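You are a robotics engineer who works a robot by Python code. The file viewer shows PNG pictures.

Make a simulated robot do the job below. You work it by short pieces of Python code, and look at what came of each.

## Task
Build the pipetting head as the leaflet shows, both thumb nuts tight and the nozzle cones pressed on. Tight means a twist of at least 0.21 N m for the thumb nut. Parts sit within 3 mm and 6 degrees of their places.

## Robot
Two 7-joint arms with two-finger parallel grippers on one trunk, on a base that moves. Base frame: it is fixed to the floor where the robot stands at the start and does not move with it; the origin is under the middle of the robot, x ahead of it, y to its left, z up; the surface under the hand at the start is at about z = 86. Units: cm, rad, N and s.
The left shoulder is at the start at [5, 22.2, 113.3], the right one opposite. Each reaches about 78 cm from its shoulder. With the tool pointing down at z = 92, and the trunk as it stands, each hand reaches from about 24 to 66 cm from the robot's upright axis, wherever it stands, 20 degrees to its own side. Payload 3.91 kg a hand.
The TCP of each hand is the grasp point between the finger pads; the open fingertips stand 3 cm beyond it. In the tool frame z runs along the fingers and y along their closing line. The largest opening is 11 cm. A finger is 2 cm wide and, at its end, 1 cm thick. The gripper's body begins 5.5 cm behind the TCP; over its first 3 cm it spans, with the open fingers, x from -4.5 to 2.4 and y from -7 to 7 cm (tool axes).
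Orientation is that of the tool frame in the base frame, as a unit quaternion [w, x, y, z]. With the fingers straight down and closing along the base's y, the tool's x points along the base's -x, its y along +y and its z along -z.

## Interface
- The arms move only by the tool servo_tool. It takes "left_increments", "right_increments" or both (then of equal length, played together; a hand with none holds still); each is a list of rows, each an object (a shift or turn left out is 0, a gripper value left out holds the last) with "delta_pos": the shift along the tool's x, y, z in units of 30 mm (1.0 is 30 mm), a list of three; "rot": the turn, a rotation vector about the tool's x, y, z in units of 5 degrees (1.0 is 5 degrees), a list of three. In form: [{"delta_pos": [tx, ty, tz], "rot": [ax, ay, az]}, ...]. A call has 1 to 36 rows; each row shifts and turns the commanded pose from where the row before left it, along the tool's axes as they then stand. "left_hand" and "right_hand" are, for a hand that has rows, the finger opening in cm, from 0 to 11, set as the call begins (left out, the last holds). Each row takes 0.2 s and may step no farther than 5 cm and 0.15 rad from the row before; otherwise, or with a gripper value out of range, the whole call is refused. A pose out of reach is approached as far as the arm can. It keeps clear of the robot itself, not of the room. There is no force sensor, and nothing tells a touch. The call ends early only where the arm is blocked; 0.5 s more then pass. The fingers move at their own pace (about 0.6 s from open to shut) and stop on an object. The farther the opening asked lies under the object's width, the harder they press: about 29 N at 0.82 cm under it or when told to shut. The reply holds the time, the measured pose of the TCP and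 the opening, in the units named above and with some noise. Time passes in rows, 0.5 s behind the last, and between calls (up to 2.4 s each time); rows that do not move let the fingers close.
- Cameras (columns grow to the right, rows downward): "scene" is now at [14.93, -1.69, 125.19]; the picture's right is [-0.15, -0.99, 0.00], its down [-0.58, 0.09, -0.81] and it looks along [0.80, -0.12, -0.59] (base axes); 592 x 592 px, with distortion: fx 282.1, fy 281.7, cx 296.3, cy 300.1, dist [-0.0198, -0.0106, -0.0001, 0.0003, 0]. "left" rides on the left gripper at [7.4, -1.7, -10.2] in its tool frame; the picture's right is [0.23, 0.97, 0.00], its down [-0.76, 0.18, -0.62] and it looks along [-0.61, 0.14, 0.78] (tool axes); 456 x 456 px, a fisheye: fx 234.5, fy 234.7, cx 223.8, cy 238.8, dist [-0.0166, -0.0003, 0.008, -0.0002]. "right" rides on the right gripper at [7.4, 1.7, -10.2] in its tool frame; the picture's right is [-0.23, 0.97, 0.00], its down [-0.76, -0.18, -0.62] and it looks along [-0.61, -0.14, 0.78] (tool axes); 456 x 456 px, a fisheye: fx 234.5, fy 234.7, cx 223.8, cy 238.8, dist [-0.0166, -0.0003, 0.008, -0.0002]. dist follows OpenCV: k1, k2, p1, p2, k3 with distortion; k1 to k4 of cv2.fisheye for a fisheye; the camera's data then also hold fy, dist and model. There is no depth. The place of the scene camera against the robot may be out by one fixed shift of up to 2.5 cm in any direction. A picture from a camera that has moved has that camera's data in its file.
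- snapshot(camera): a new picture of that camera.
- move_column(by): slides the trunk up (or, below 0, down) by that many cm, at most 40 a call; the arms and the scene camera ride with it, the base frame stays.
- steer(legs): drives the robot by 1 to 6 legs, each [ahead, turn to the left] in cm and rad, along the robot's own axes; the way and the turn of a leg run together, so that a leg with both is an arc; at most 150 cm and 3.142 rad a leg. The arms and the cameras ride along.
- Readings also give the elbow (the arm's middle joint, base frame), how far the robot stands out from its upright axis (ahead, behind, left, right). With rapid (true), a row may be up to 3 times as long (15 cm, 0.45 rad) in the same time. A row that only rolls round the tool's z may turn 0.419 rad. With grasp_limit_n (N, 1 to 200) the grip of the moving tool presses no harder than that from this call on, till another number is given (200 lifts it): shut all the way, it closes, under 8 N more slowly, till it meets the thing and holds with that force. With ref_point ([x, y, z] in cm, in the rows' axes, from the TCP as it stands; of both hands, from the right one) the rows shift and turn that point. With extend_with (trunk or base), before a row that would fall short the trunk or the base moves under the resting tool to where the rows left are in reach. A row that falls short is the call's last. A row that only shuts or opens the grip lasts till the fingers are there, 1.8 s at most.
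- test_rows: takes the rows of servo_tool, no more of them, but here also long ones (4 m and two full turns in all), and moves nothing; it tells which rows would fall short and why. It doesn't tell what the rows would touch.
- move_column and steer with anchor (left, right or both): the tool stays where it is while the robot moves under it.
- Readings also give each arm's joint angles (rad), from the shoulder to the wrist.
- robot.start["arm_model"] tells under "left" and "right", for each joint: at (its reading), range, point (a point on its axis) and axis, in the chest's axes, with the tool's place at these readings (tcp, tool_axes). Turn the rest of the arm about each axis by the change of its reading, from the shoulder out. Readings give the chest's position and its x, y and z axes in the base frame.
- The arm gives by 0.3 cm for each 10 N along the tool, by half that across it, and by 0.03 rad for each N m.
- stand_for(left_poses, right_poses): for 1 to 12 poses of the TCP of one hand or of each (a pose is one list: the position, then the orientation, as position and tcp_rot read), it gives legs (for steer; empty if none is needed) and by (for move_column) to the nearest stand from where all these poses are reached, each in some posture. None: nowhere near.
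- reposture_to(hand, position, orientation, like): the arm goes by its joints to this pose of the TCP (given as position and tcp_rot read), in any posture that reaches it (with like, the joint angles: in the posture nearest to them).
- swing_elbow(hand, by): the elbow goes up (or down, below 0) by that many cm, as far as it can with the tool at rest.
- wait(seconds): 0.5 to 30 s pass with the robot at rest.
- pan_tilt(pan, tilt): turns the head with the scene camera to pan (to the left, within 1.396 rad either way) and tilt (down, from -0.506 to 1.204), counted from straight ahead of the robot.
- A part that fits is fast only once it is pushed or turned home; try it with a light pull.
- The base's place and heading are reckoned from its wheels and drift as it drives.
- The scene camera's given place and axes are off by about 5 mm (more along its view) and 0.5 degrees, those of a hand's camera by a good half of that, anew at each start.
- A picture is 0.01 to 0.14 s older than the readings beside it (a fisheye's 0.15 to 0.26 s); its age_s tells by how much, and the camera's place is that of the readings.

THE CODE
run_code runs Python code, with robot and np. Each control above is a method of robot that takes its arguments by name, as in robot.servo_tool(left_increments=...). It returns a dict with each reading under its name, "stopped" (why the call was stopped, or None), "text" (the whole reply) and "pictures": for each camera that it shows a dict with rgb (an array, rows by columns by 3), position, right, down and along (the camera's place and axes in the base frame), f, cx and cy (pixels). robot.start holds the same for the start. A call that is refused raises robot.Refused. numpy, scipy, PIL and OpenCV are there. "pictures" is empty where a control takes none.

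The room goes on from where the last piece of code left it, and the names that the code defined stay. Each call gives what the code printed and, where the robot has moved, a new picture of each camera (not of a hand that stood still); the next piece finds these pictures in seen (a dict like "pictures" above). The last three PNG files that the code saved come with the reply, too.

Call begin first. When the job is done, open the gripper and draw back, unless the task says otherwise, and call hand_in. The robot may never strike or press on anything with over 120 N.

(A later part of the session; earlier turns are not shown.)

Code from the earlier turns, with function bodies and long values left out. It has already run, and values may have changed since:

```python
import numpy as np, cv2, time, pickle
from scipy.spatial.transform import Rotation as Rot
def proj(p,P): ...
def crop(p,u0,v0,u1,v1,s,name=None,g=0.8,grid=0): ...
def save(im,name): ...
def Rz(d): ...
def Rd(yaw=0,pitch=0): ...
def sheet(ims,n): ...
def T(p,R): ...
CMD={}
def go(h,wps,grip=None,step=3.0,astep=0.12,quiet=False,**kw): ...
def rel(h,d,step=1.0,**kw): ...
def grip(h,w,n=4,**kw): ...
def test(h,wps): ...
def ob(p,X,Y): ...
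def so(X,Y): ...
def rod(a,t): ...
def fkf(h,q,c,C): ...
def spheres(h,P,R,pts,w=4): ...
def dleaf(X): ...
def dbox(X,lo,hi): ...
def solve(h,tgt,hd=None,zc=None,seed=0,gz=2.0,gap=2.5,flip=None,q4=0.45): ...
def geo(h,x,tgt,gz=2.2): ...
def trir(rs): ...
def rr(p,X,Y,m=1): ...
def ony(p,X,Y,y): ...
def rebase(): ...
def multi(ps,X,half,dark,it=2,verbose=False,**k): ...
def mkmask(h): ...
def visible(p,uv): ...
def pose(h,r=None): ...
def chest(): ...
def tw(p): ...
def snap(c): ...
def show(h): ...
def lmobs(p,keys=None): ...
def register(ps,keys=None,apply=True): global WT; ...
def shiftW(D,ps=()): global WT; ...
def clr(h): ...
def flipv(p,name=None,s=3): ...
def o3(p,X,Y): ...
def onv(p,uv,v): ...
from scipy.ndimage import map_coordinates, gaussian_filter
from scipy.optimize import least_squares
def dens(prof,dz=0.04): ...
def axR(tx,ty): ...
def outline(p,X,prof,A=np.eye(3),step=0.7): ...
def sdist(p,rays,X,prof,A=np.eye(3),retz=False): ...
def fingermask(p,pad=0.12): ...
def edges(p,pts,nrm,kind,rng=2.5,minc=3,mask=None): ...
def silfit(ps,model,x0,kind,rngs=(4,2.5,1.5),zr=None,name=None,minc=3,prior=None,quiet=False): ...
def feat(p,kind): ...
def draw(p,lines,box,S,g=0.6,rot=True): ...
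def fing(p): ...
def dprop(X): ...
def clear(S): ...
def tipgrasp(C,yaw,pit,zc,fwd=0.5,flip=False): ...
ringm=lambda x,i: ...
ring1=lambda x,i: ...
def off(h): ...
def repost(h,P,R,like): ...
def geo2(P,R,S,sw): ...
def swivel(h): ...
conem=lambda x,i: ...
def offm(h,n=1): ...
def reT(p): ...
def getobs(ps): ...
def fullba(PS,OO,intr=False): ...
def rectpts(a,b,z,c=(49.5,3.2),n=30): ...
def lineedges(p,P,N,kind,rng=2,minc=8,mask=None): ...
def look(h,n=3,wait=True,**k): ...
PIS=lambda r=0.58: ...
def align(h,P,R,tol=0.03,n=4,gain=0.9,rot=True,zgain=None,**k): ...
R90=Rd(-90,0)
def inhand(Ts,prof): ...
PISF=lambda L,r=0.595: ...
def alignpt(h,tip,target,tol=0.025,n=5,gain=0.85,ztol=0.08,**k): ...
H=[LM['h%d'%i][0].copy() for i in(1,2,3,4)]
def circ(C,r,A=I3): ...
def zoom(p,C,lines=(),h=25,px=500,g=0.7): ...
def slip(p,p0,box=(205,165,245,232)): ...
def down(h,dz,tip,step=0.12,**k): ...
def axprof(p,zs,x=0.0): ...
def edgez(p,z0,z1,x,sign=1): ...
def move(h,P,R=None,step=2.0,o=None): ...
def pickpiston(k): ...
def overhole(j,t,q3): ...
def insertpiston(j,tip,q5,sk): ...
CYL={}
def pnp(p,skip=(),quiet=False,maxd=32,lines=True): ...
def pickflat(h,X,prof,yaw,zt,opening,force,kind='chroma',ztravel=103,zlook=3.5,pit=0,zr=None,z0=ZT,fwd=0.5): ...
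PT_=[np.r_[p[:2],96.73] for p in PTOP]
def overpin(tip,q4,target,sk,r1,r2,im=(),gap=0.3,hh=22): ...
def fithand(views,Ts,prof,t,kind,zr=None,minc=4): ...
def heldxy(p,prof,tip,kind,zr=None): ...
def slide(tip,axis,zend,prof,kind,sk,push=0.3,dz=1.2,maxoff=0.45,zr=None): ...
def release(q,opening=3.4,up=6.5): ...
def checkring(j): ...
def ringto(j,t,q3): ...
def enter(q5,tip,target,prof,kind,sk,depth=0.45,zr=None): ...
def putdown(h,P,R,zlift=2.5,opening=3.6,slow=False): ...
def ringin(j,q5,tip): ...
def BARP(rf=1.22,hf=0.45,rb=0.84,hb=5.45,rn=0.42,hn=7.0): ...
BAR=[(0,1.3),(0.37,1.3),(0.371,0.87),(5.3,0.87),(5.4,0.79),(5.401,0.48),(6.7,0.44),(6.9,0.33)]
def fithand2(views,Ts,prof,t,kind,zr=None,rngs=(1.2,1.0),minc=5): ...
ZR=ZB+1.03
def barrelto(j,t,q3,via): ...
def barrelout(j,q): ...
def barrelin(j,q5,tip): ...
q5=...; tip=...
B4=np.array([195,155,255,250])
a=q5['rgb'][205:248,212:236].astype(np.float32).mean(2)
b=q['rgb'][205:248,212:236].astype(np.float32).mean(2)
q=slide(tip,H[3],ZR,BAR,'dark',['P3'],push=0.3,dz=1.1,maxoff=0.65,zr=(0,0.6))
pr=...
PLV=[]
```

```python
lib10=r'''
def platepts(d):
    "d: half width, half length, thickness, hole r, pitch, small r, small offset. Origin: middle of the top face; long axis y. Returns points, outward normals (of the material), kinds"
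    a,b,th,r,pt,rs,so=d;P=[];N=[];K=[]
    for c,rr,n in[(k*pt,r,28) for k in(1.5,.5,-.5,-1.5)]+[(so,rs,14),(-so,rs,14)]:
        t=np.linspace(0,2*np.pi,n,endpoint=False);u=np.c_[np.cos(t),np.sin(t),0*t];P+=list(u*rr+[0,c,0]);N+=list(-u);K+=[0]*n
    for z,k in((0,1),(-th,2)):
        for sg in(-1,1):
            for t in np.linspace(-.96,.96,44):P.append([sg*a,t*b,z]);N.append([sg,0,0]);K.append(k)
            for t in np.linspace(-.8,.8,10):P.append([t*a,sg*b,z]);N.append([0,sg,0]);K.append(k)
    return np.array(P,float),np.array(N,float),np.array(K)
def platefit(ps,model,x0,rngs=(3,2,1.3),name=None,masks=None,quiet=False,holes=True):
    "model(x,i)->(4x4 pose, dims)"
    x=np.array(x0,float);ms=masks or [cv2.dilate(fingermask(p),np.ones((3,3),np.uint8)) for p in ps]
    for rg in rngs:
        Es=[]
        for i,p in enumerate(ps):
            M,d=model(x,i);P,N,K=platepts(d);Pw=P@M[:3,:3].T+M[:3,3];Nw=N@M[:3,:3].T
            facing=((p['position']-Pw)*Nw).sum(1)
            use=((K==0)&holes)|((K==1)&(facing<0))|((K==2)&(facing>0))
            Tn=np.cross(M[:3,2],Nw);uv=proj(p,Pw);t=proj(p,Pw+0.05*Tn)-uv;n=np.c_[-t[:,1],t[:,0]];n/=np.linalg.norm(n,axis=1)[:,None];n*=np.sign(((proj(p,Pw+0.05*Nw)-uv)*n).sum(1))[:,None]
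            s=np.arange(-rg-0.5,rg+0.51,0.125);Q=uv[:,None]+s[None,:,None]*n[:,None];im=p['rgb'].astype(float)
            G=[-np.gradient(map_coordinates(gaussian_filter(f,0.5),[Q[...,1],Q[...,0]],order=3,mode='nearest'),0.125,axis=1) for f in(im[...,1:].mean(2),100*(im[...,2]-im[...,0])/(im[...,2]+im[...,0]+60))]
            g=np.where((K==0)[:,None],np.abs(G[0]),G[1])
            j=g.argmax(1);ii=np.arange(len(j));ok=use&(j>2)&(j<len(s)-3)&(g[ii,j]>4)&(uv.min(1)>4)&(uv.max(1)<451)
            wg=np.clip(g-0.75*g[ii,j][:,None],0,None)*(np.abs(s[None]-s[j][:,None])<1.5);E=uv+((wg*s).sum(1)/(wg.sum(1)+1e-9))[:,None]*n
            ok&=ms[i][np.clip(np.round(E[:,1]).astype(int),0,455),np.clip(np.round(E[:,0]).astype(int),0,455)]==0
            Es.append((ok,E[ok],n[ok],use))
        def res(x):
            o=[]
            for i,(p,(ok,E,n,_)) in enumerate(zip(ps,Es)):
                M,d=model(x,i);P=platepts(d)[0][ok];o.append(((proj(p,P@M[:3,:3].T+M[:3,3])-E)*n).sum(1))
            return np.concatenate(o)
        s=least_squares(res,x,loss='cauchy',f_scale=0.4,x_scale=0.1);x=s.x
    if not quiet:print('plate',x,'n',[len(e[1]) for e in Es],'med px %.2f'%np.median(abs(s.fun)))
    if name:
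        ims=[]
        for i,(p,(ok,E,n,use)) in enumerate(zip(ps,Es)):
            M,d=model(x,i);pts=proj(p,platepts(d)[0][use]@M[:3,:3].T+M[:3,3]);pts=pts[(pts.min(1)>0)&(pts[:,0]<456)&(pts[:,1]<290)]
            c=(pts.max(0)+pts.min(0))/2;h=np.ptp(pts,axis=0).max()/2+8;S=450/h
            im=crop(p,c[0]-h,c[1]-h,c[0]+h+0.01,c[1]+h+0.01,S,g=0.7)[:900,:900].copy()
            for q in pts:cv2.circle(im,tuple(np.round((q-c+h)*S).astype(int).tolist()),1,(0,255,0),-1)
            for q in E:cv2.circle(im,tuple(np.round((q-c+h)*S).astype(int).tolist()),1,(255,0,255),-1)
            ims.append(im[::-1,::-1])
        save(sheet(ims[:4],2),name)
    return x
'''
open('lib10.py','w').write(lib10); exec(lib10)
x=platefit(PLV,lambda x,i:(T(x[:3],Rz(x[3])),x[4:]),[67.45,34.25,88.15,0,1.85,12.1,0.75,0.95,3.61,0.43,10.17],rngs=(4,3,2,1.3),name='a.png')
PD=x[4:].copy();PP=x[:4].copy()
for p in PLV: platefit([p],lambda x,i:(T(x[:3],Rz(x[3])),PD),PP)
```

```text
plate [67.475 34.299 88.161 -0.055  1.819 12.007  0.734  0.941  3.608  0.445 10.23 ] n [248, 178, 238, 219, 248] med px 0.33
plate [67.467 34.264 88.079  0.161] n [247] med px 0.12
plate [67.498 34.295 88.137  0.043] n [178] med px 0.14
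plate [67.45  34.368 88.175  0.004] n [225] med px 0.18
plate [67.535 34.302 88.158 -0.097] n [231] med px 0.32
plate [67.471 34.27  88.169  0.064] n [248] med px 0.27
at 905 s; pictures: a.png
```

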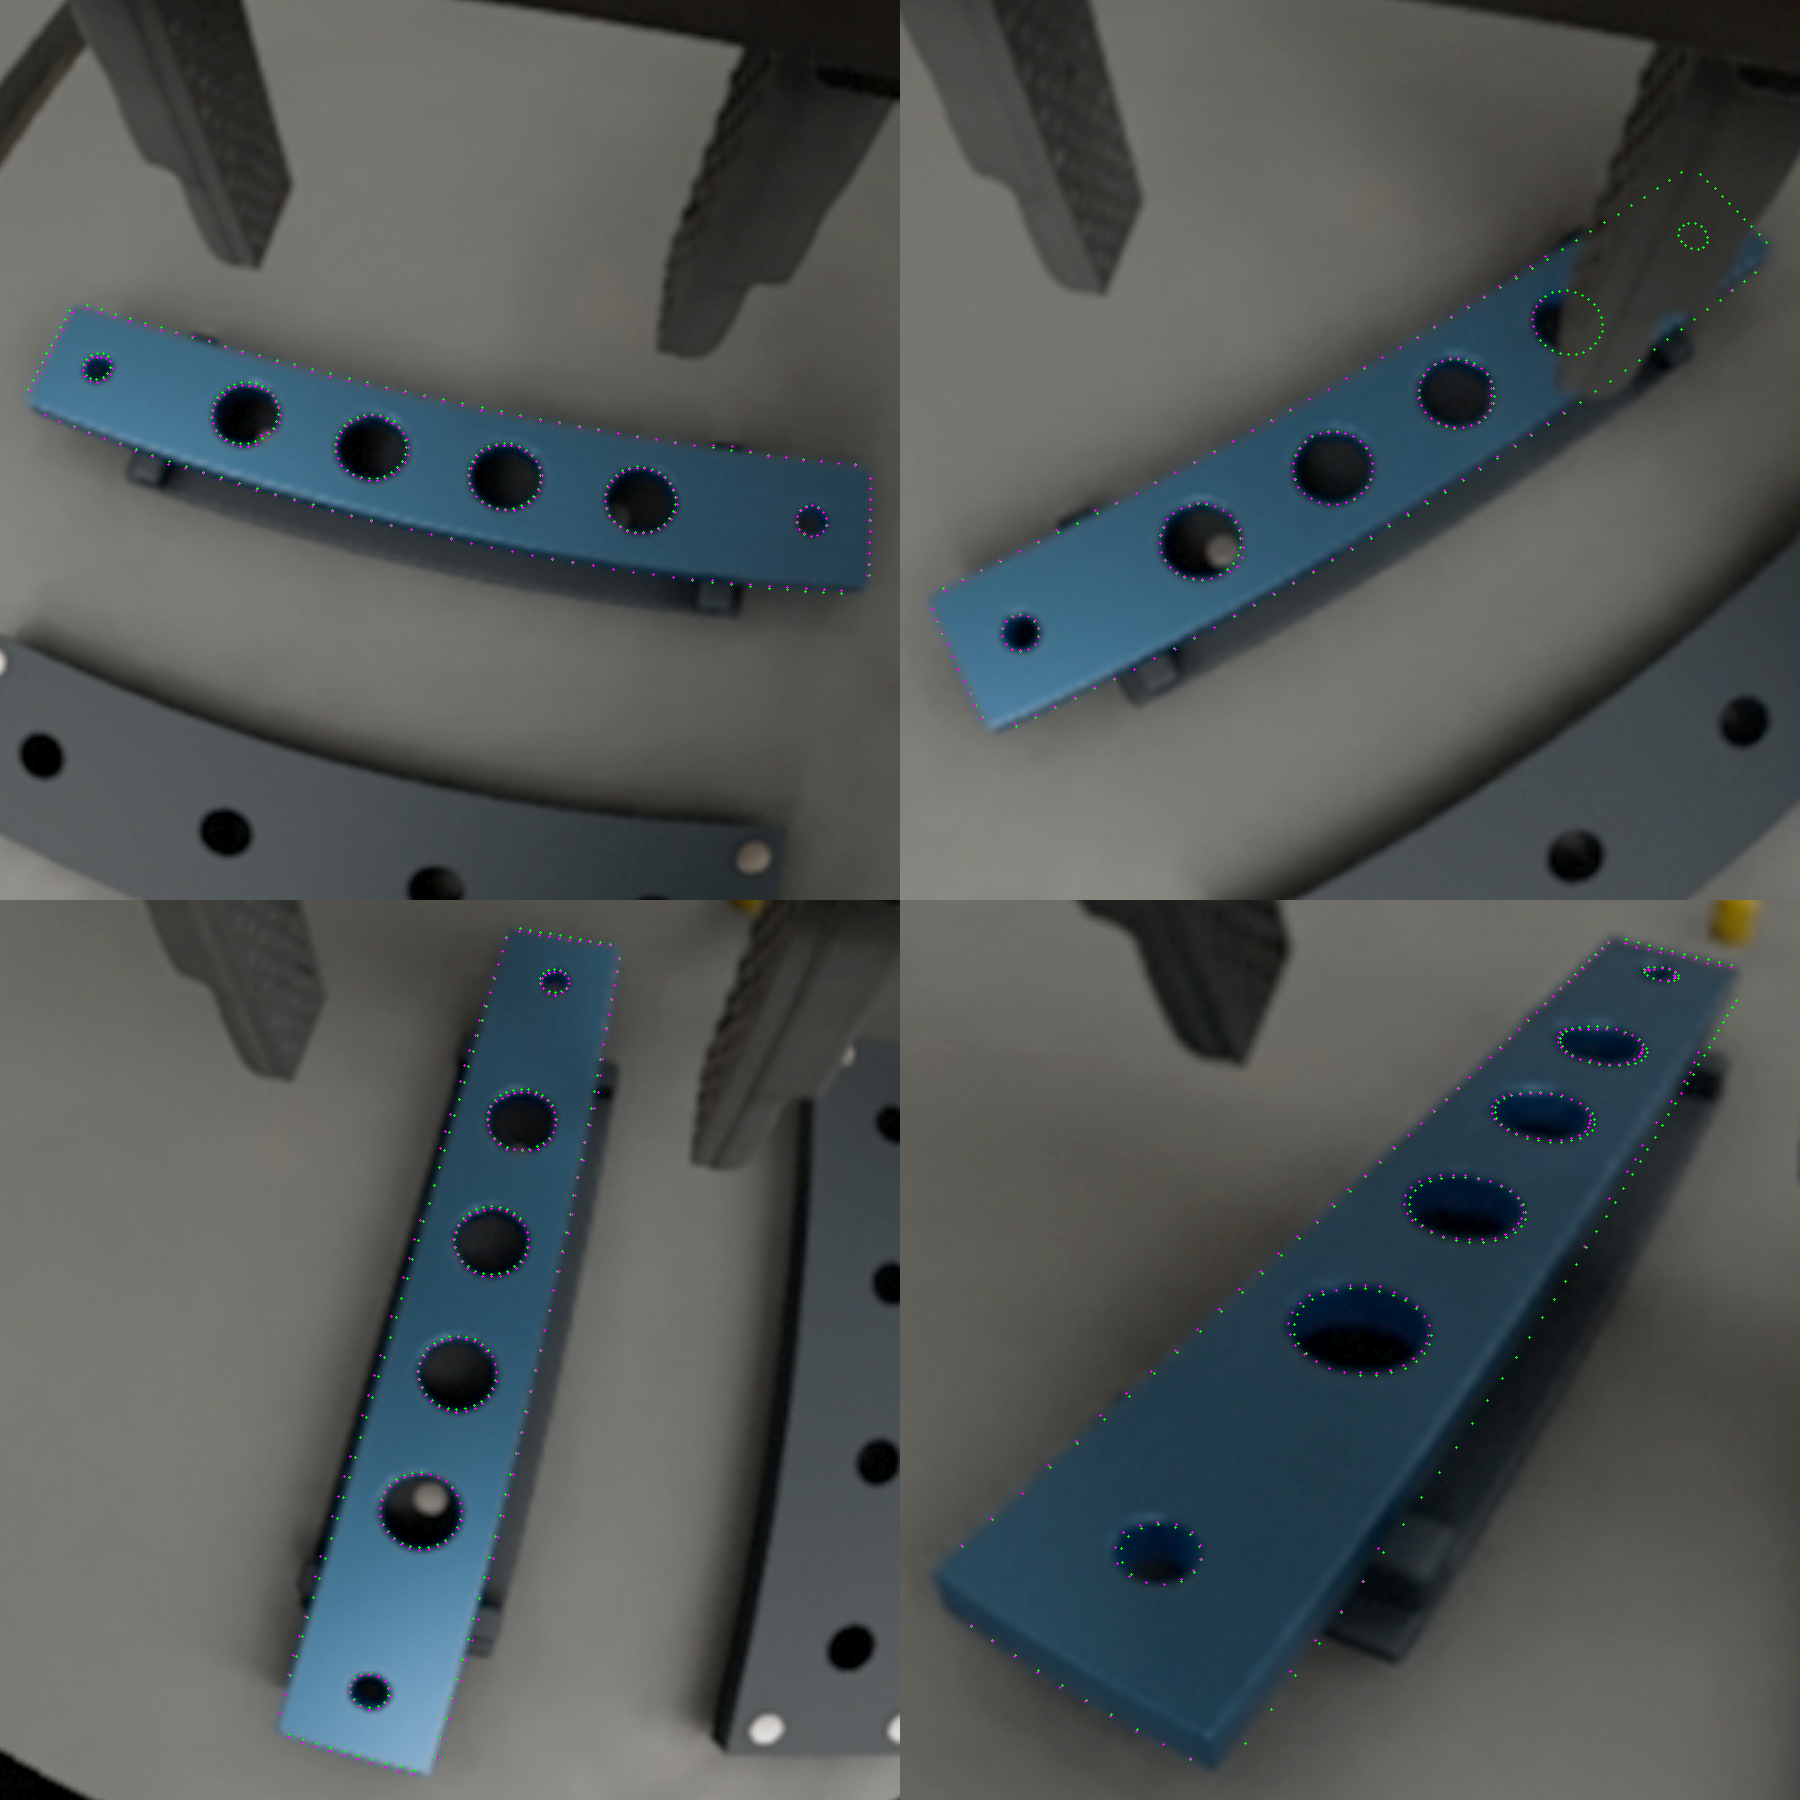

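```python
PD[2]=0.68
go('left',[([66,34.3,99],Rd(-20,10)),([67.5,34.3,98],R90),([67.6,34.3,93],R90)],quiet=True,grip=5.4)
for k in range(5):
    q=look('left',quiet=True);x=platefit([q],lambda x,i:(T(x[:3],Rz(x[3])),PD),PP,quiet=True)
    e=x[:3]+[0,0,1.85]-q['T'][:3,3];yw=Rot.from_matrix(q['T'][:3,:3]@R90.T).as_rotvec(degrees=True);print('e',e,'plate',x,'hand',yw)
    if np.abs(e).max()<0.08 and k>0:break
    Rn=CMD['left'][1]
    if k==0: Rn=Rot.from_rotvec(0.8*(np.array([0,0,x[3]])-yw),degrees=True).as_matrix()@Rn
    go('left',[(CMD['left'][0]+e*(1 if k==0 else 0.7),Rn)],step=0.6,quiet=True)
q1=q
grip('left',0,n=8,grasp_limit_n=200);q2=look('left')
rel('left',[0,0,2.0],step=0.3,quiet=True);q3=look('left')
def plhand(Ts): return lambda x,i:(Ts[i]@T(x[:3],R90.T@Rot.from_rotvec(x[3:6],degrees=True).as_matrix()),PD)
for q in(q1,q2,q3): xh=platefit([q],plhand([q['T']]),[0,0,1.85,0,0,0],name='a.png')
```

```text
e [-0.297 -0.111 -2.789] plate [67.443 34.26  88.187 -0.059] hand [-0.19   0.103 -0.057]
e [ 0.228 -0.057 -0.081] plate [67.472 34.302 88.271 -0.073] hand [-0.185  0.072 -0.081]
e [ 0.081  0.128 -0.083] plate [67.47  34.359 88.293 -0.116] hand [-0.109  0.073 -0.091]
e [0.01  0.024 0.023] plate [67.46  34.302 88.278 -0.105] hand [-0.158  0.047 -0.155]
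width 3.61
 pnp left [] 0 d [0. 0. 0.] sd [0.07 0.07 0.08]  tcp [67.454 34.278 90.103]
 pnp left [] 0 d [0. 0. 0.] sd [0.07 0.07 0.08]  tcp [67.371 34.249 92.212]
plate [ 0.028  0.004  1.824 -0.242 -4.111  0.056] n [162] med px 0.34
plate [ 0.033 -0.006  1.867 -0.077 -3.779  0.141] n [146] med px 0.32
plate [ 0.041 -0.037  1.848 -0.497 -0.412 -0.098] n [141] med px 0.31
at 919 s; pictures: scene, left, a.png
```

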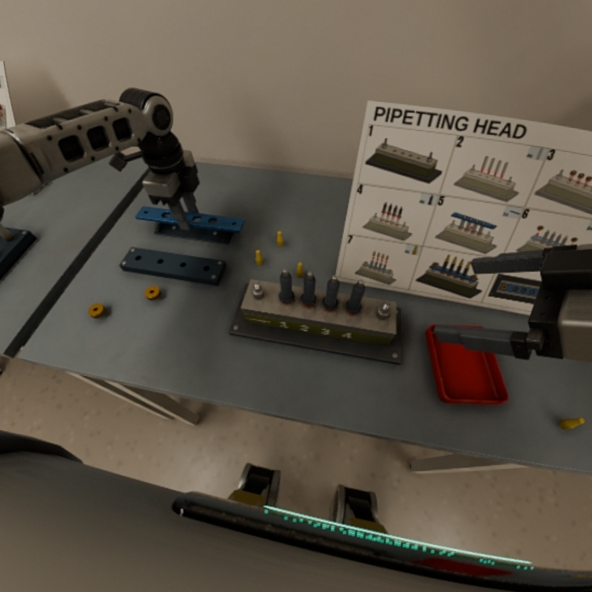

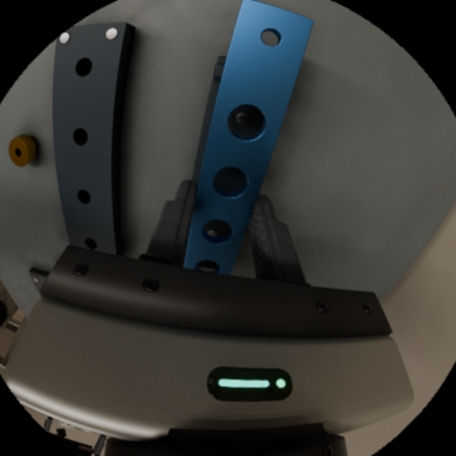

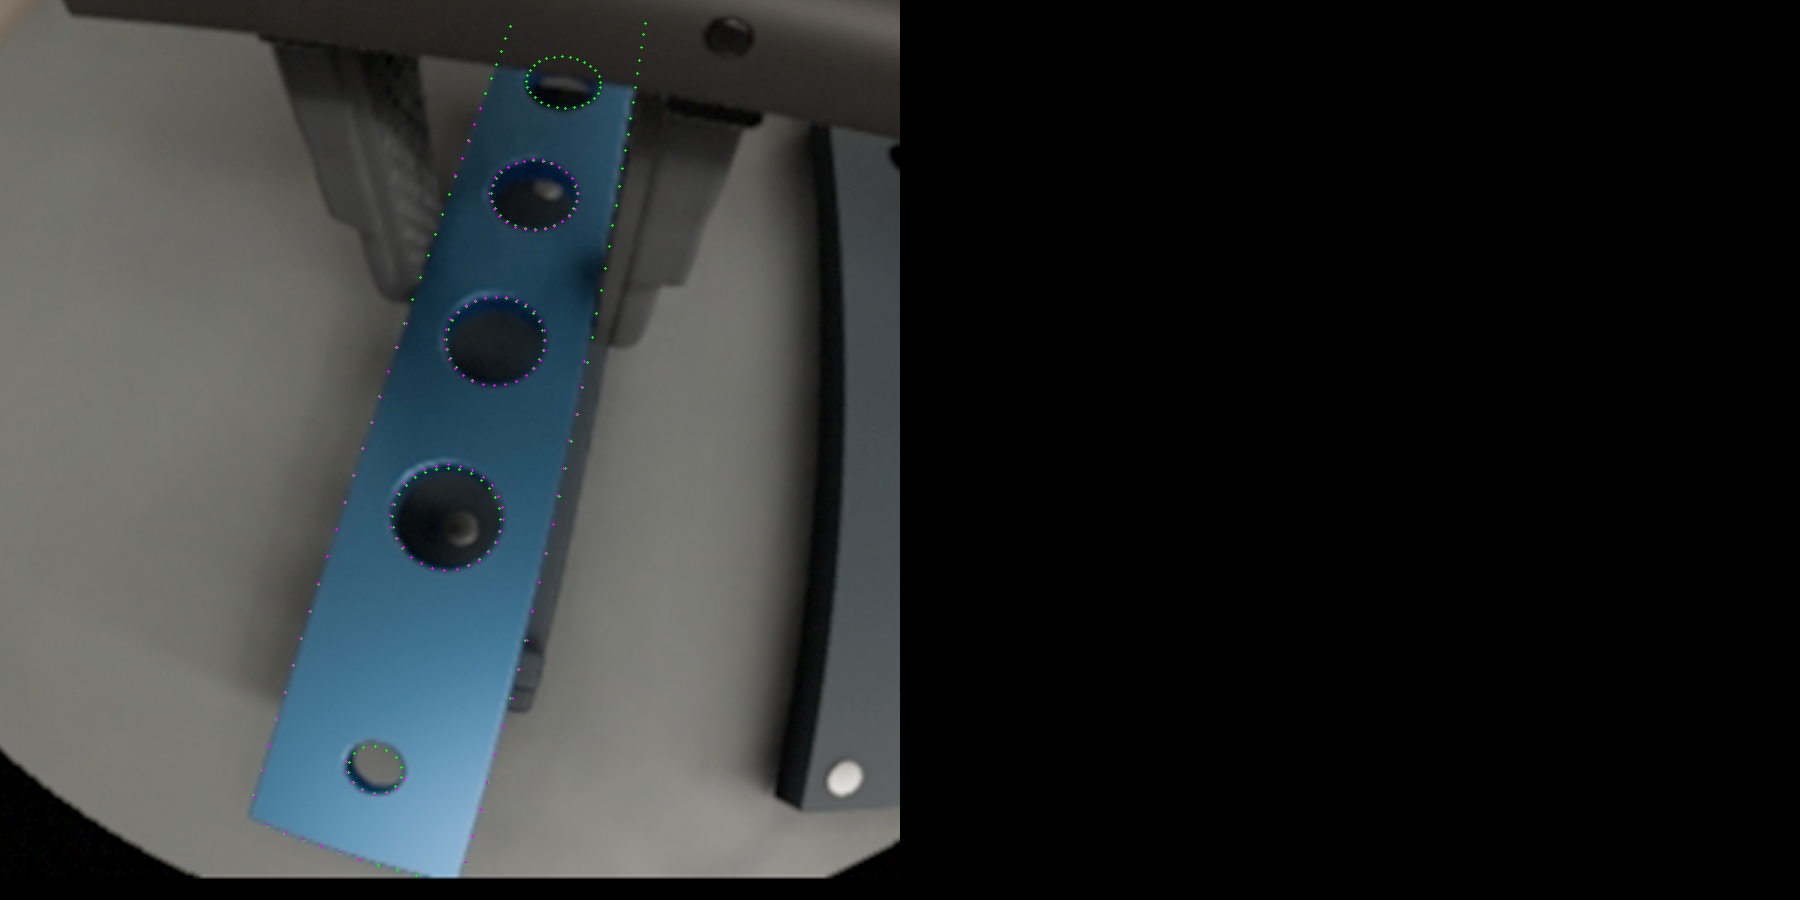

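```python
import inspect
print(test('right',[([46,-24,107],Rd(72,50))]))
go('right',[([46,-24,107],Rd(72,50))],step=2.0)
rel('left',[0,0,5],step=1.0)
rel('left',[0,0,7.5],step=1.5)
```

```text
every row is in reach
{'stopped': None, 'text': 'every row is in reach', 'every row is in reach': '', 'pictures': {}}
right [ 45.84 -24.18 107.02] ypr [ 72.  -50.1  -0.3] w 10.99 q [1.641, 1.662, -1.747, 2.278, 2.154, -0.845, -0.92] elb [ 17. -53. 121.] zc 121.8
  est-cmd [-0.157 -0.153 -0.029] [ 0.064 -0.168 -0.195]
left [67.46 34.47 97.15] ypr [-90.1  -0.1  -0.1] w 3.61 q [1.398, 0.815, -1.454, 1.133, 1.47, -1.513, -1.253] elb [ 39.  42. 118.] zc 121.73
  est-cmd [-0.112  0.151  0.099] [-0.257  0.163 -0.107]
left [ 67.45  34.18 104.68] ypr [-90.1  -0.2  -0.1] w 3.61 q [1.52, 0.815, -1.4, 1.147, 1.487, -1.679, -1.243] elb [ 40.  42. 121.] zc 121.74
  est-cmd [-0.039 -0.121  0.142] [-0.32   0.196 -0.137]
at 923 s; pictures: scene, right, left
```

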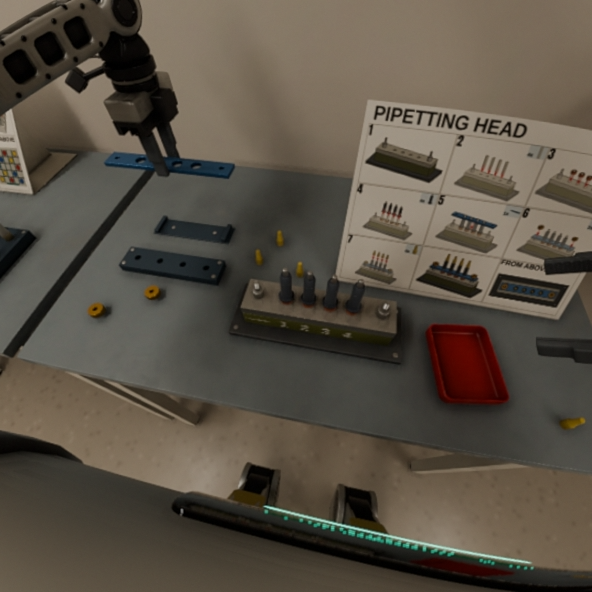

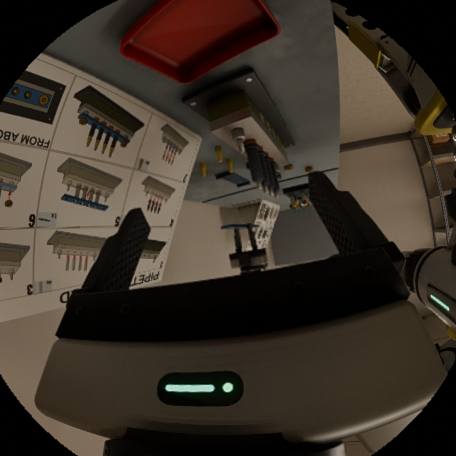

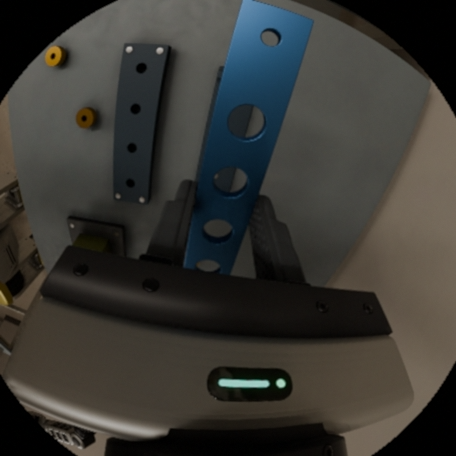

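```python
W=[([58,28,104.6],R90),([49.7,15,104.6],R90),([49.7,3.2,104.6],R90)]
print(test('left',W)['text'])
go('left',W,step=2.0)
p=look('left');print(p['T'].round(3))
```

```text
every row is in reach
every row is in reach
left [ 49.68   3.51 104.91] ypr [-90.1  -0.1   0.2] w 3.61 q [1.492, 0.428, -1.419, 1.93, 1.545, -1.707, -0.07] elb [ 46.  32. 120.] zc 121.84
  est-cmd [0.009 0.25  0.281] [-0.057 -0.056 -0.015]
 pnp left ['s1'] 24 d [-0.054 -0.024 -0.   ] sd [0.032 0.02  0.056] med 0.26 tcp [ 49.638   3.408 104.841]
[[  0.001   1.     -0.     49.638]
 [  1.     -0.001  -0.001   3.408]
 [ -0.001  -0.     -1.    104.841]
 [  0.      0.      0.      1.   ]]
at 928 s; pictures: scene, left
```

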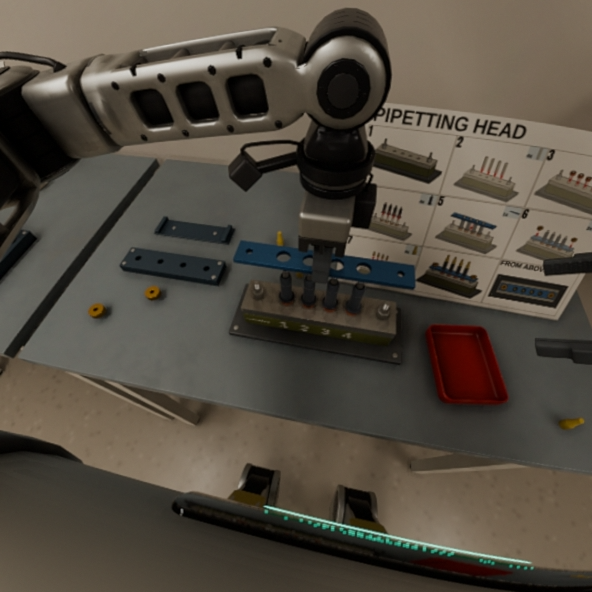

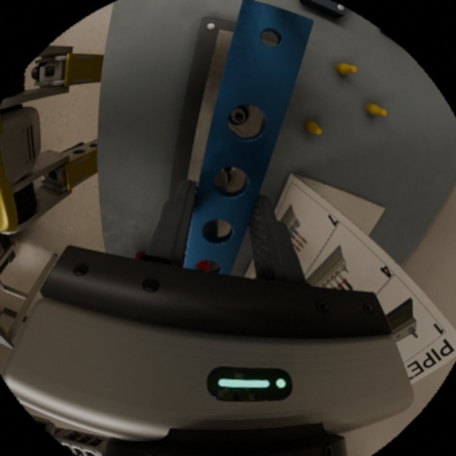

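```python
go('right',[([46.5,-18,104.5],Rd(68,48))],step=2.0)
pr=look('right');p=look('left')
def plate_lines(Tp,col=(0,255,0)):
    L=[];A=Tp[:3,:3];c=Tp[:3,3]
    w,l,t,r,pi_,rs,os_=PD
    for dz in (0,-t):
        cs=np.array([[-w,-l],[w,-l],[w,l],[-w,l],[-w,-l]])
        pts=np.vstack([np.linspace(cs[i],cs[i+1],20) for i in range(4)])
        L.append((c+np.c_[pts,np.full(len(pts),dz)]@A.T,col))
        for k in (-1.5,-.5,.5,1.5):L.append((circ(c+A@[0,k*pi_,dz],r,A),col))
        for k in (-1,1):L.append((circ(c+A@[0,k*os_,dz],rs,A),col))
    return L
Tp=plhand([p['T']])(xh,0)[0];print(Tp.round(3))
STUD=[np.array([49.5,13.42,95.9]),np.array([49.5,-7.02,95.9])]
def blk_lines():
    L=[]
    for h_ in H[:4]:
        L+= [(circ([h_[0],h_[1],100.05],0.33),(255,0,0)),(circ([h_[0],h_[1],98.55],0.87),(255,0,0))]
    for s in STUD:L+=[(circ(s,0.385),(255,0,0)),(circ([s[0],s[1],93.6],0.875),(255,0,0))]
    return L
save(draw(p,plate_lines(Tp)+blk_lines(),np.array([150,0,350,280]),4,rot=False),'a.png')
uv=proj(pr,[49.5,0,99])[0];print(uv)
b=np.round(np.r_[uv-[70,90],uv+[70,70]])
save(np.hstack([draw(pr,plate_lines(Tp)+blk_lines(),b,6),draw(pr,[],b,6)]),'b.png')
```

```text
right [ 46.5  -18.18 104.51] ypr [ 67.9 -48.    0. ] w 10.99 q [1.573, 1.477, -1.772, 2.386, 1.761, -0.644, -0.456] elb [ 22. -53. 121.] zc 121.84
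  est-cmd [-0.045 -0.158  0.01 ] [-0.063  0.013 -0.173]
 pnp right ['s2', 's4'] 36 d [-0.109  0.008 -0.07 ] sd [0.025 0.026 0.061] med 0.32 tcp [ 46.333 -18.139 104.414]
 pnp left ['s1'] 23 d [-0.057 -0.027 -0.   ] sd [0.033 0.02  0.056] med 0.25 tcp [ 49.637   3.407 104.841]
[[  1.      0.003  -0.007  49.6  ]
 [ -0.003   1.      0.01    3.446]
 [  0.007  -0.01    1.    102.993]
 [  0.      0.      0.      1.   ]]
[265.845 194.892]
at 930 s; pictures: scene, right, a.png, b.png
```

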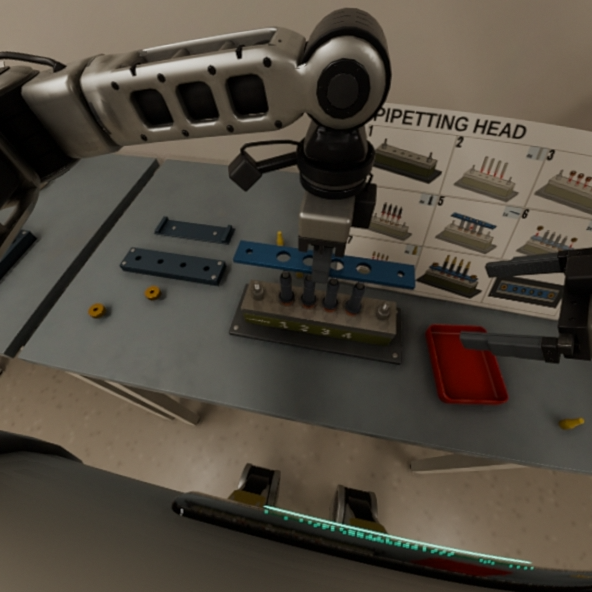

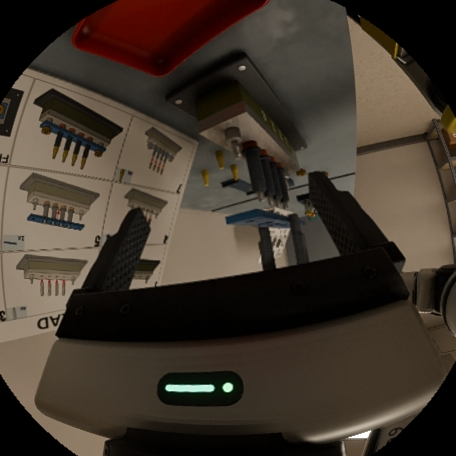

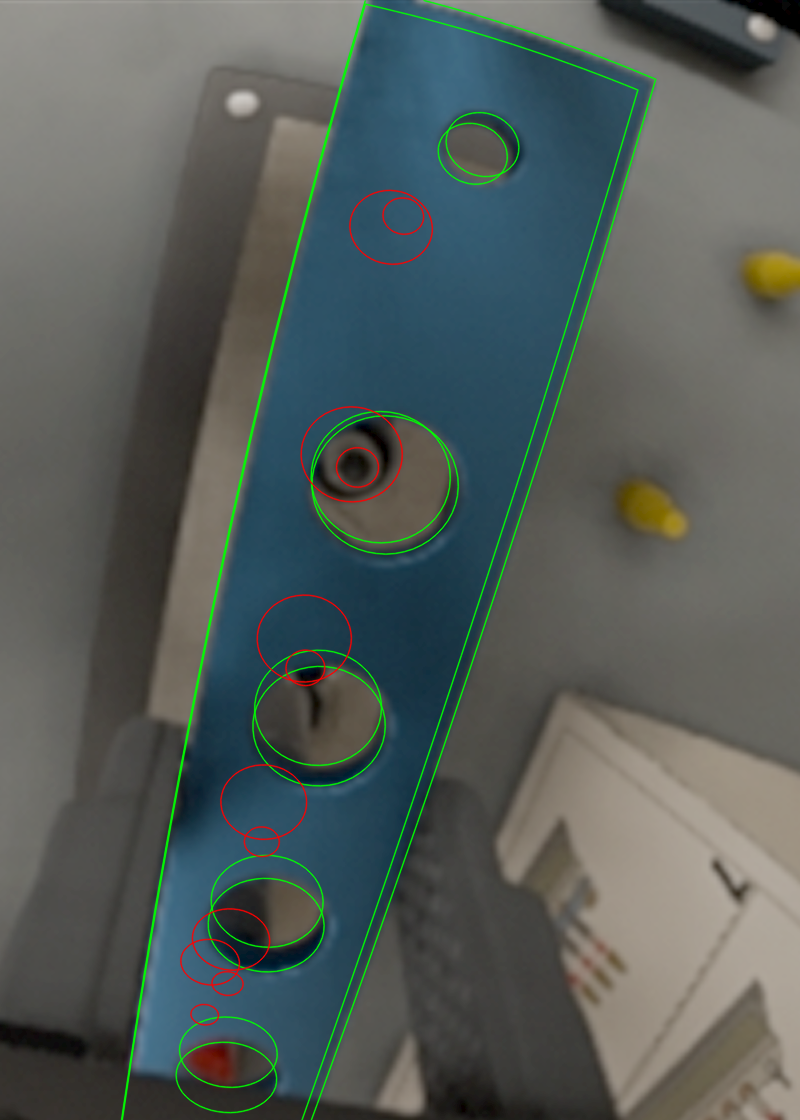

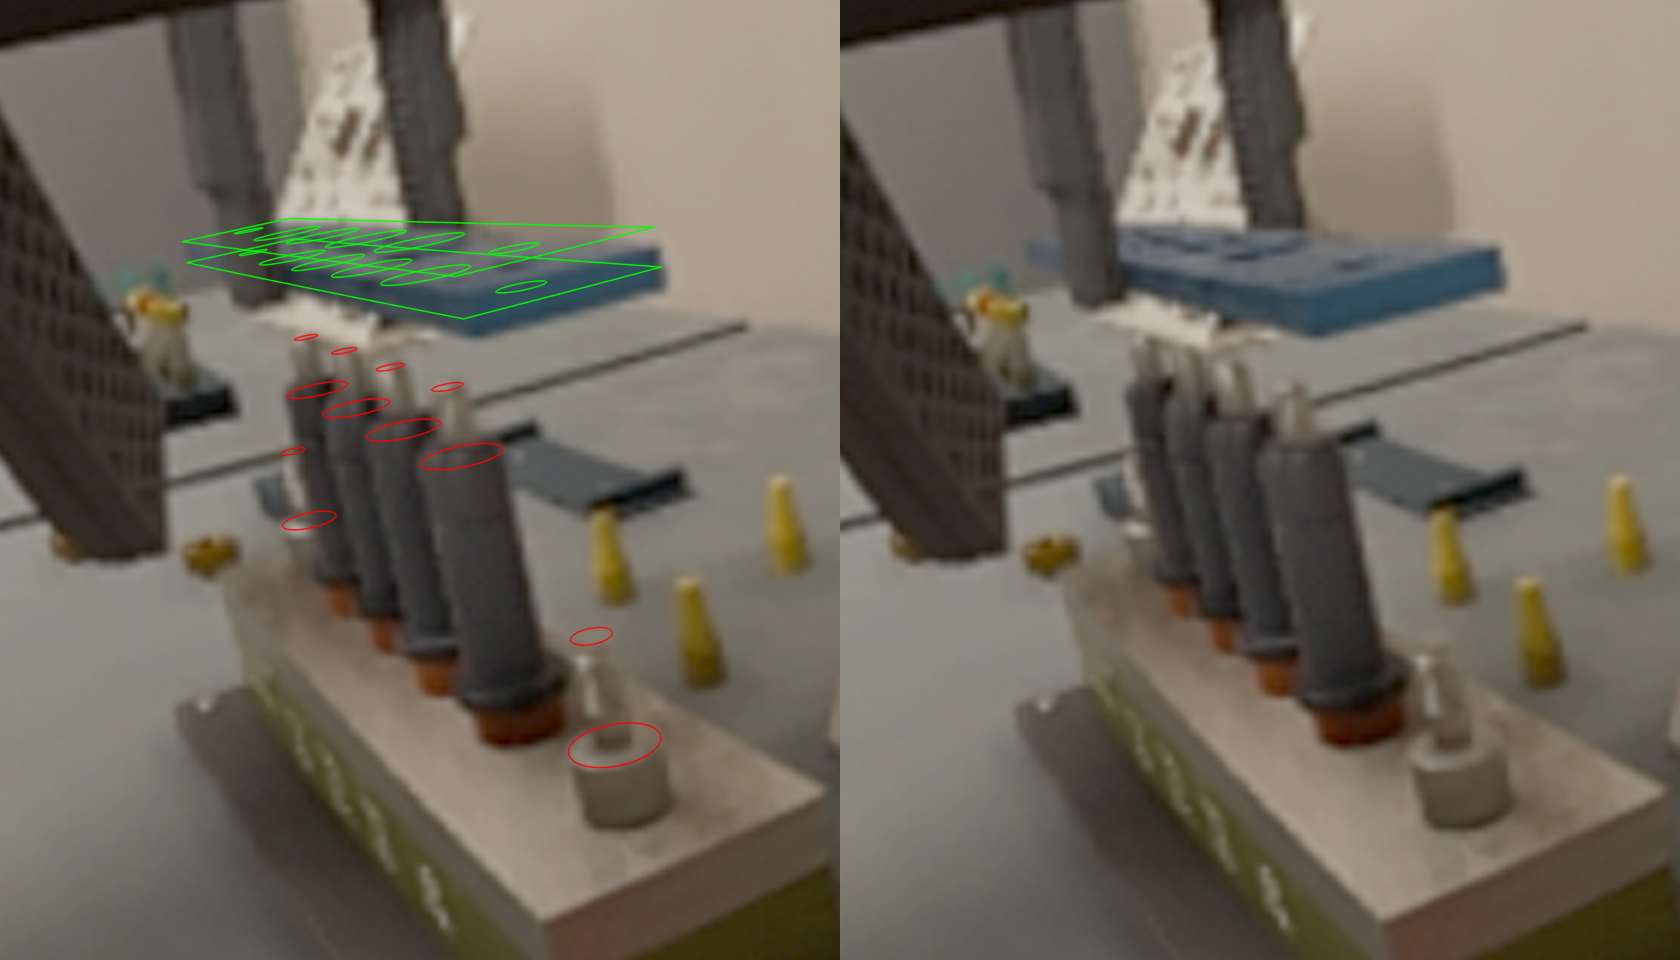

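```python
out=platefit([p,pr],plhand([p['T'],p['T']]),xh+[0,0,0.05,1.0,0,0],name='a.png')
print(out if not isinstance(out,tuple) else out[0])
```

```text
plate [ 0.003 -0.055  1.868  0.943  0.919  0.262] n [96, 122] med px 0.43
[ 0.003 -0.055  1.868  0.943  0.919  0.262]
at 930 s; pictures: a.png
```

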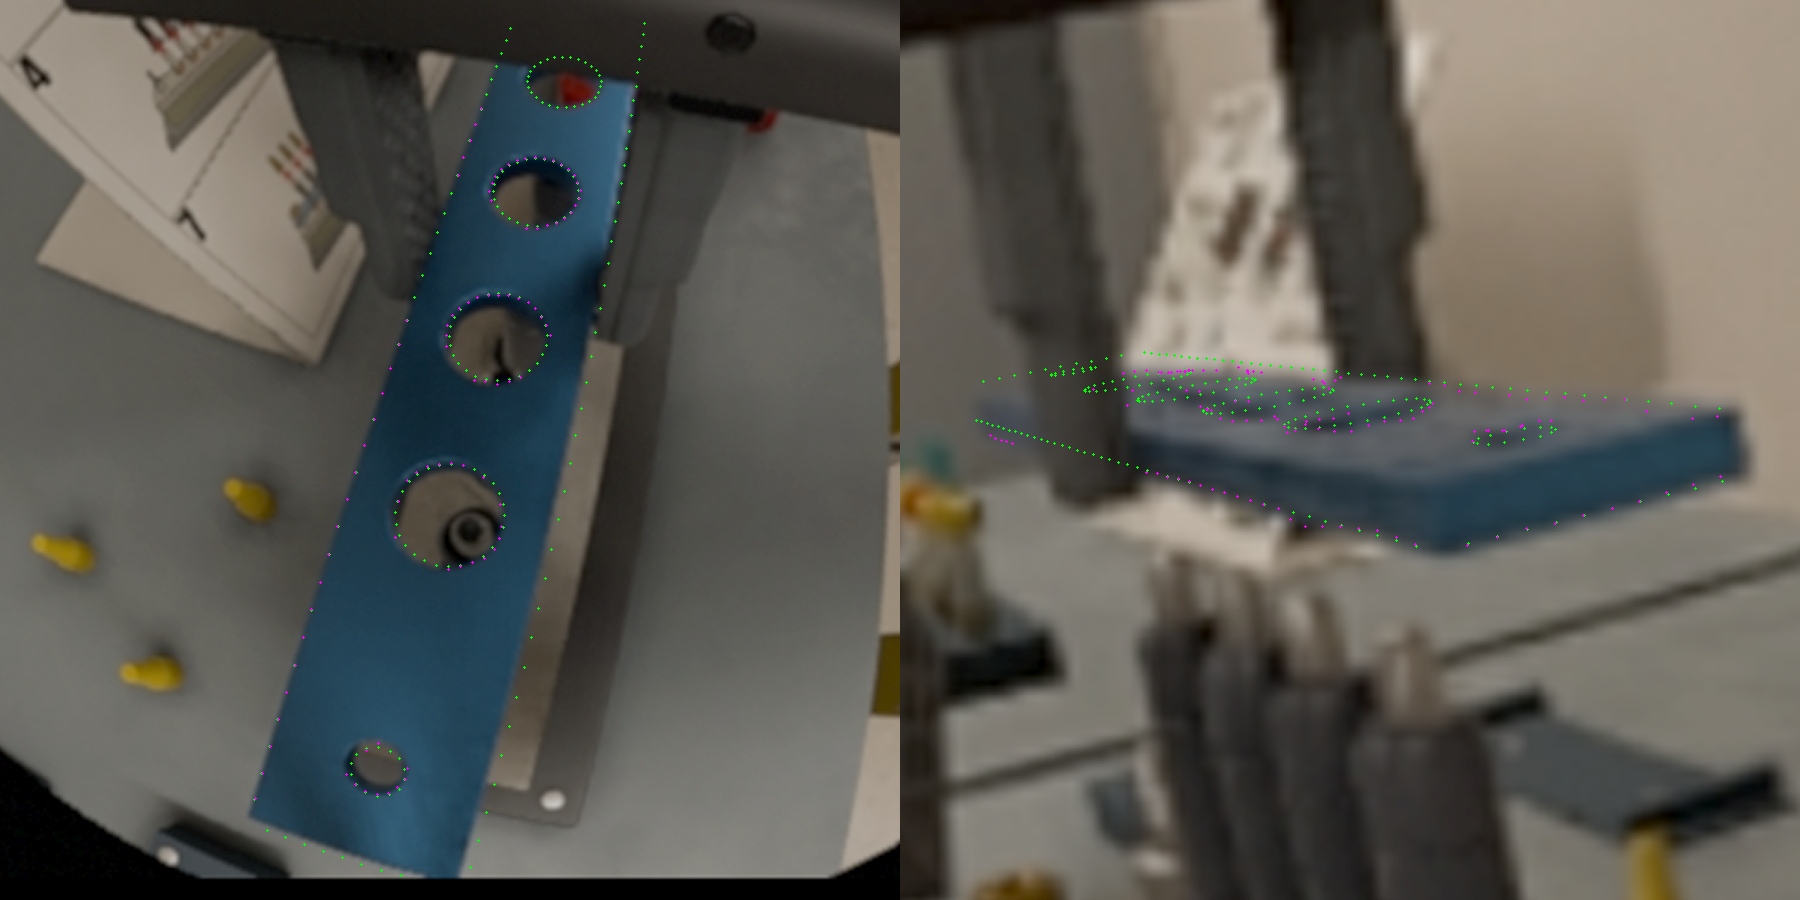

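```python
xh=np.array([0.03,-0.025,1.87,0,0,0.0])
tipP=xh[:3]
p=alignpt('left',tipP,[49.5,3.2,101.6],tol=0.04,n=3,ztol=0.2)
p=down('left',1.6,tipP,step=0.3)
pr=look('right',quiet=True)
def plview(p,pr,x=None):
    x=xh if x is None else x
    Tp=plhand([p['T']])(x,0)[0]
    a=draw(p,plate_lines(Tp)+blk_lines(),np.array([170,0,330,280]),3.4,rot=False);a2=draw(p,[],np.array([170,0,330,280]),3.4,rot=False)
    save(np.hstack([a,a2]),'a.png')
    uv=proj(pr,[49.5,0,97.5])[0];b=np.round(np.r_[uv-[70,70],uv+[70,60]])
    save(np.hstack([draw(pr,plate_lines(Tp)+blk_lines(),b,6),draw(pr,[],b,6)]),'b.png')
plview(p,pr)
```

```text
e [-0.112 -0.245 -1.378] tilt [-0.01 -0.08] pnp d [-0.06 -0.02  0.01]
  e [ 0.258  0.004 -0.175] tilt [ 0.05 -0.12] pnp d [-0.05  0.04  0.04]
  e [-0.057  0.08   0.018] tilt [ 0.09 -0.11] pnp d [-0.15  0.04  0.03]
  e [-0.059 -0.023 -0.062] tilt [ 0.07 -0.12] pnp d [-0.11  0.02  0.07]
  tip [49.428  3.105 99.947] tcp-cmd [-0.323  0.015  0.122] tilt [ 0.03 -0.1 ] w 3.61
at 937 s; pictures: scene, left, a.png, b.png
```

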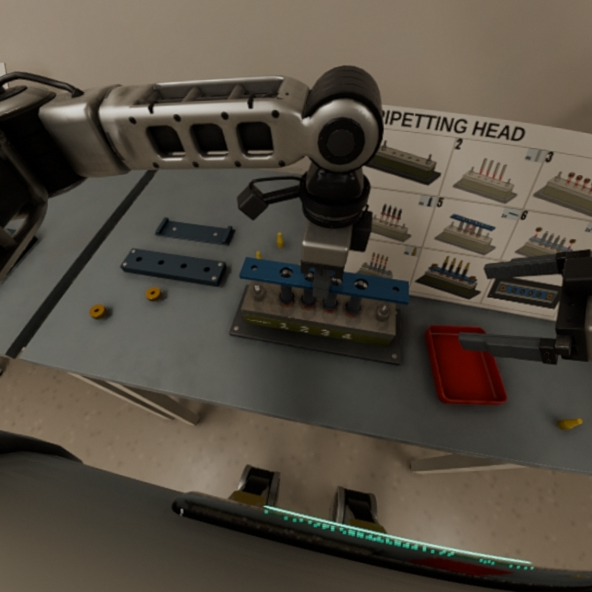

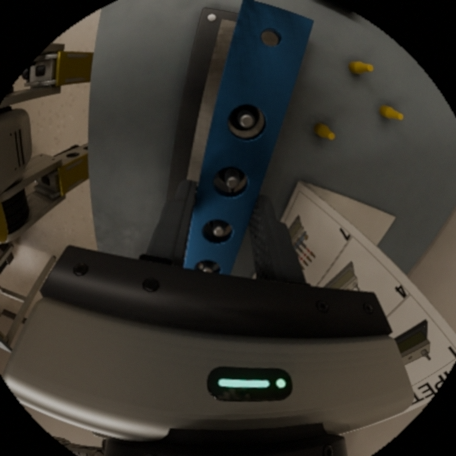

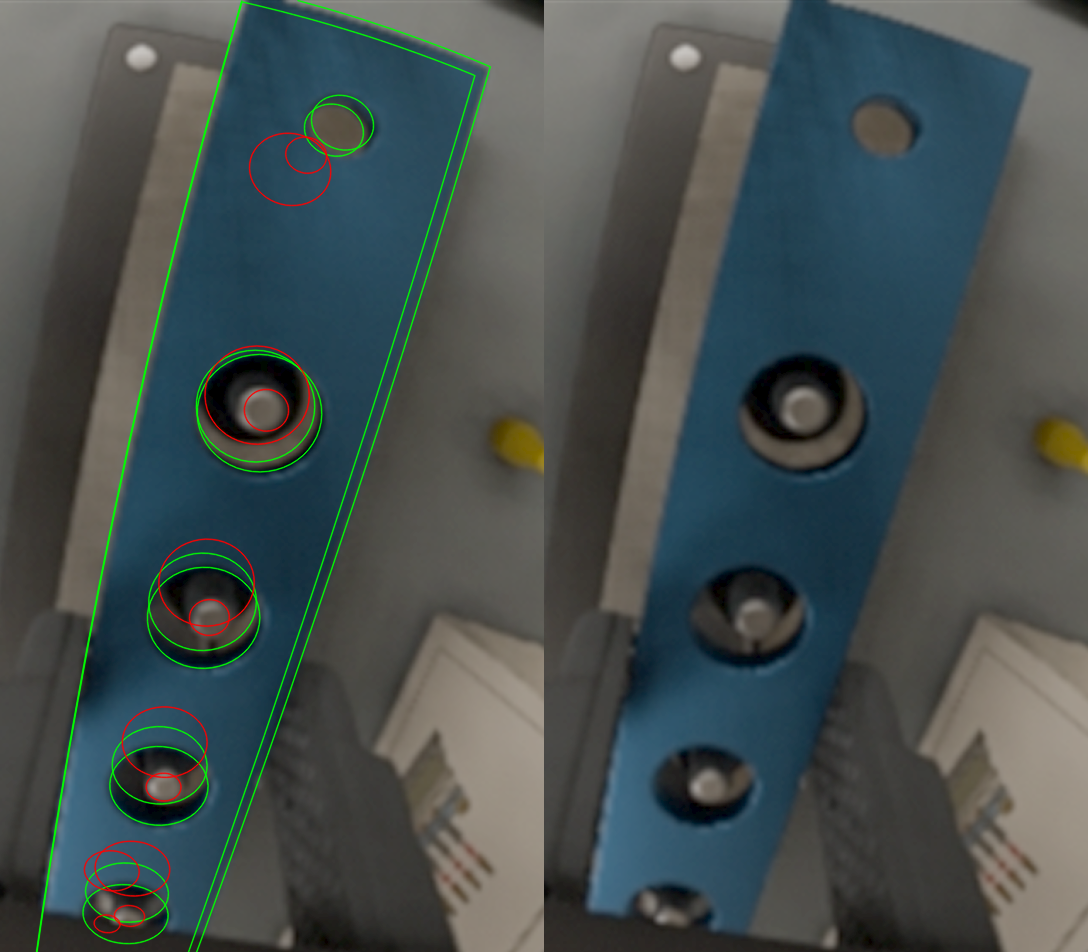

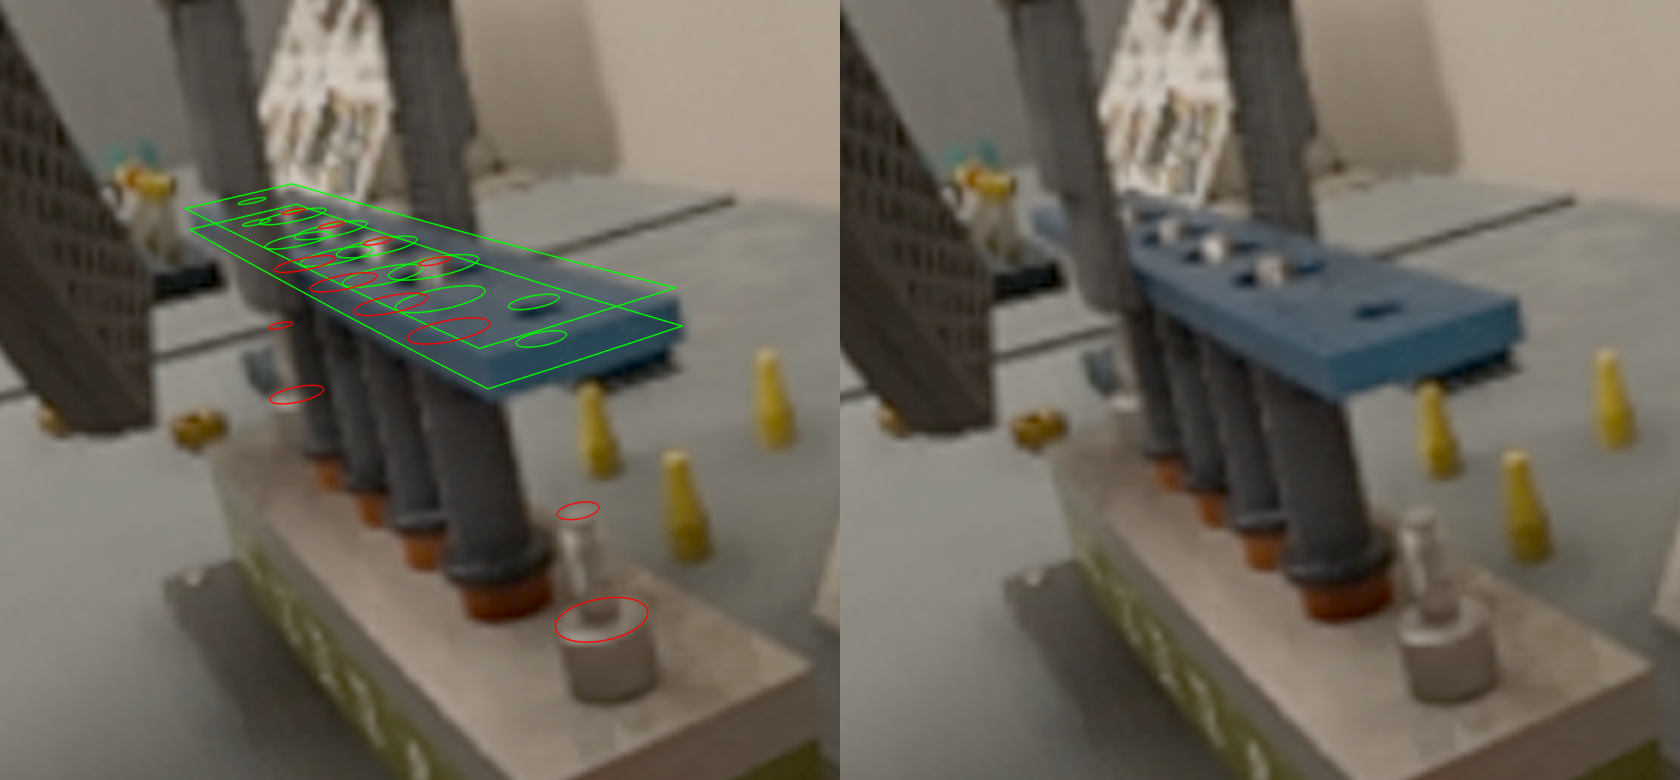

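```python
rel('left',[0.04,0.06,-0.4],step=0.15,quiet=True)
for i in range(4):
    p=down('left',0.35,tipP)
    if p['T'][2,3]-CMD['left'][0][2]>0.38: print('contact');break
pr=look('right',quiet=True);plview(p,pr)
```

```text
tip [49.53   3.264 99.181] tcp-cmd [-0.262  0.114  0.106] tilt [ 0.05 -0.11] w 3.61
  tip [49.527  3.262 98.767] tcp-cmd [-0.265  0.112  0.042] tilt [ 0.03 -0.11] w 3.61
  tip [49.529  3.258 98.312] tcp-cmd [-0.264  0.108 -0.063] tilt [ 0.08 -0.1 ] w 3.61
  tip [49.528  3.254 98.013] tcp-cmd [-0.264  0.105 -0.012] tilt [ 0.06 -0.13] w 3.61
at 944 s; pictures: scene, left, a.png, b.png
```

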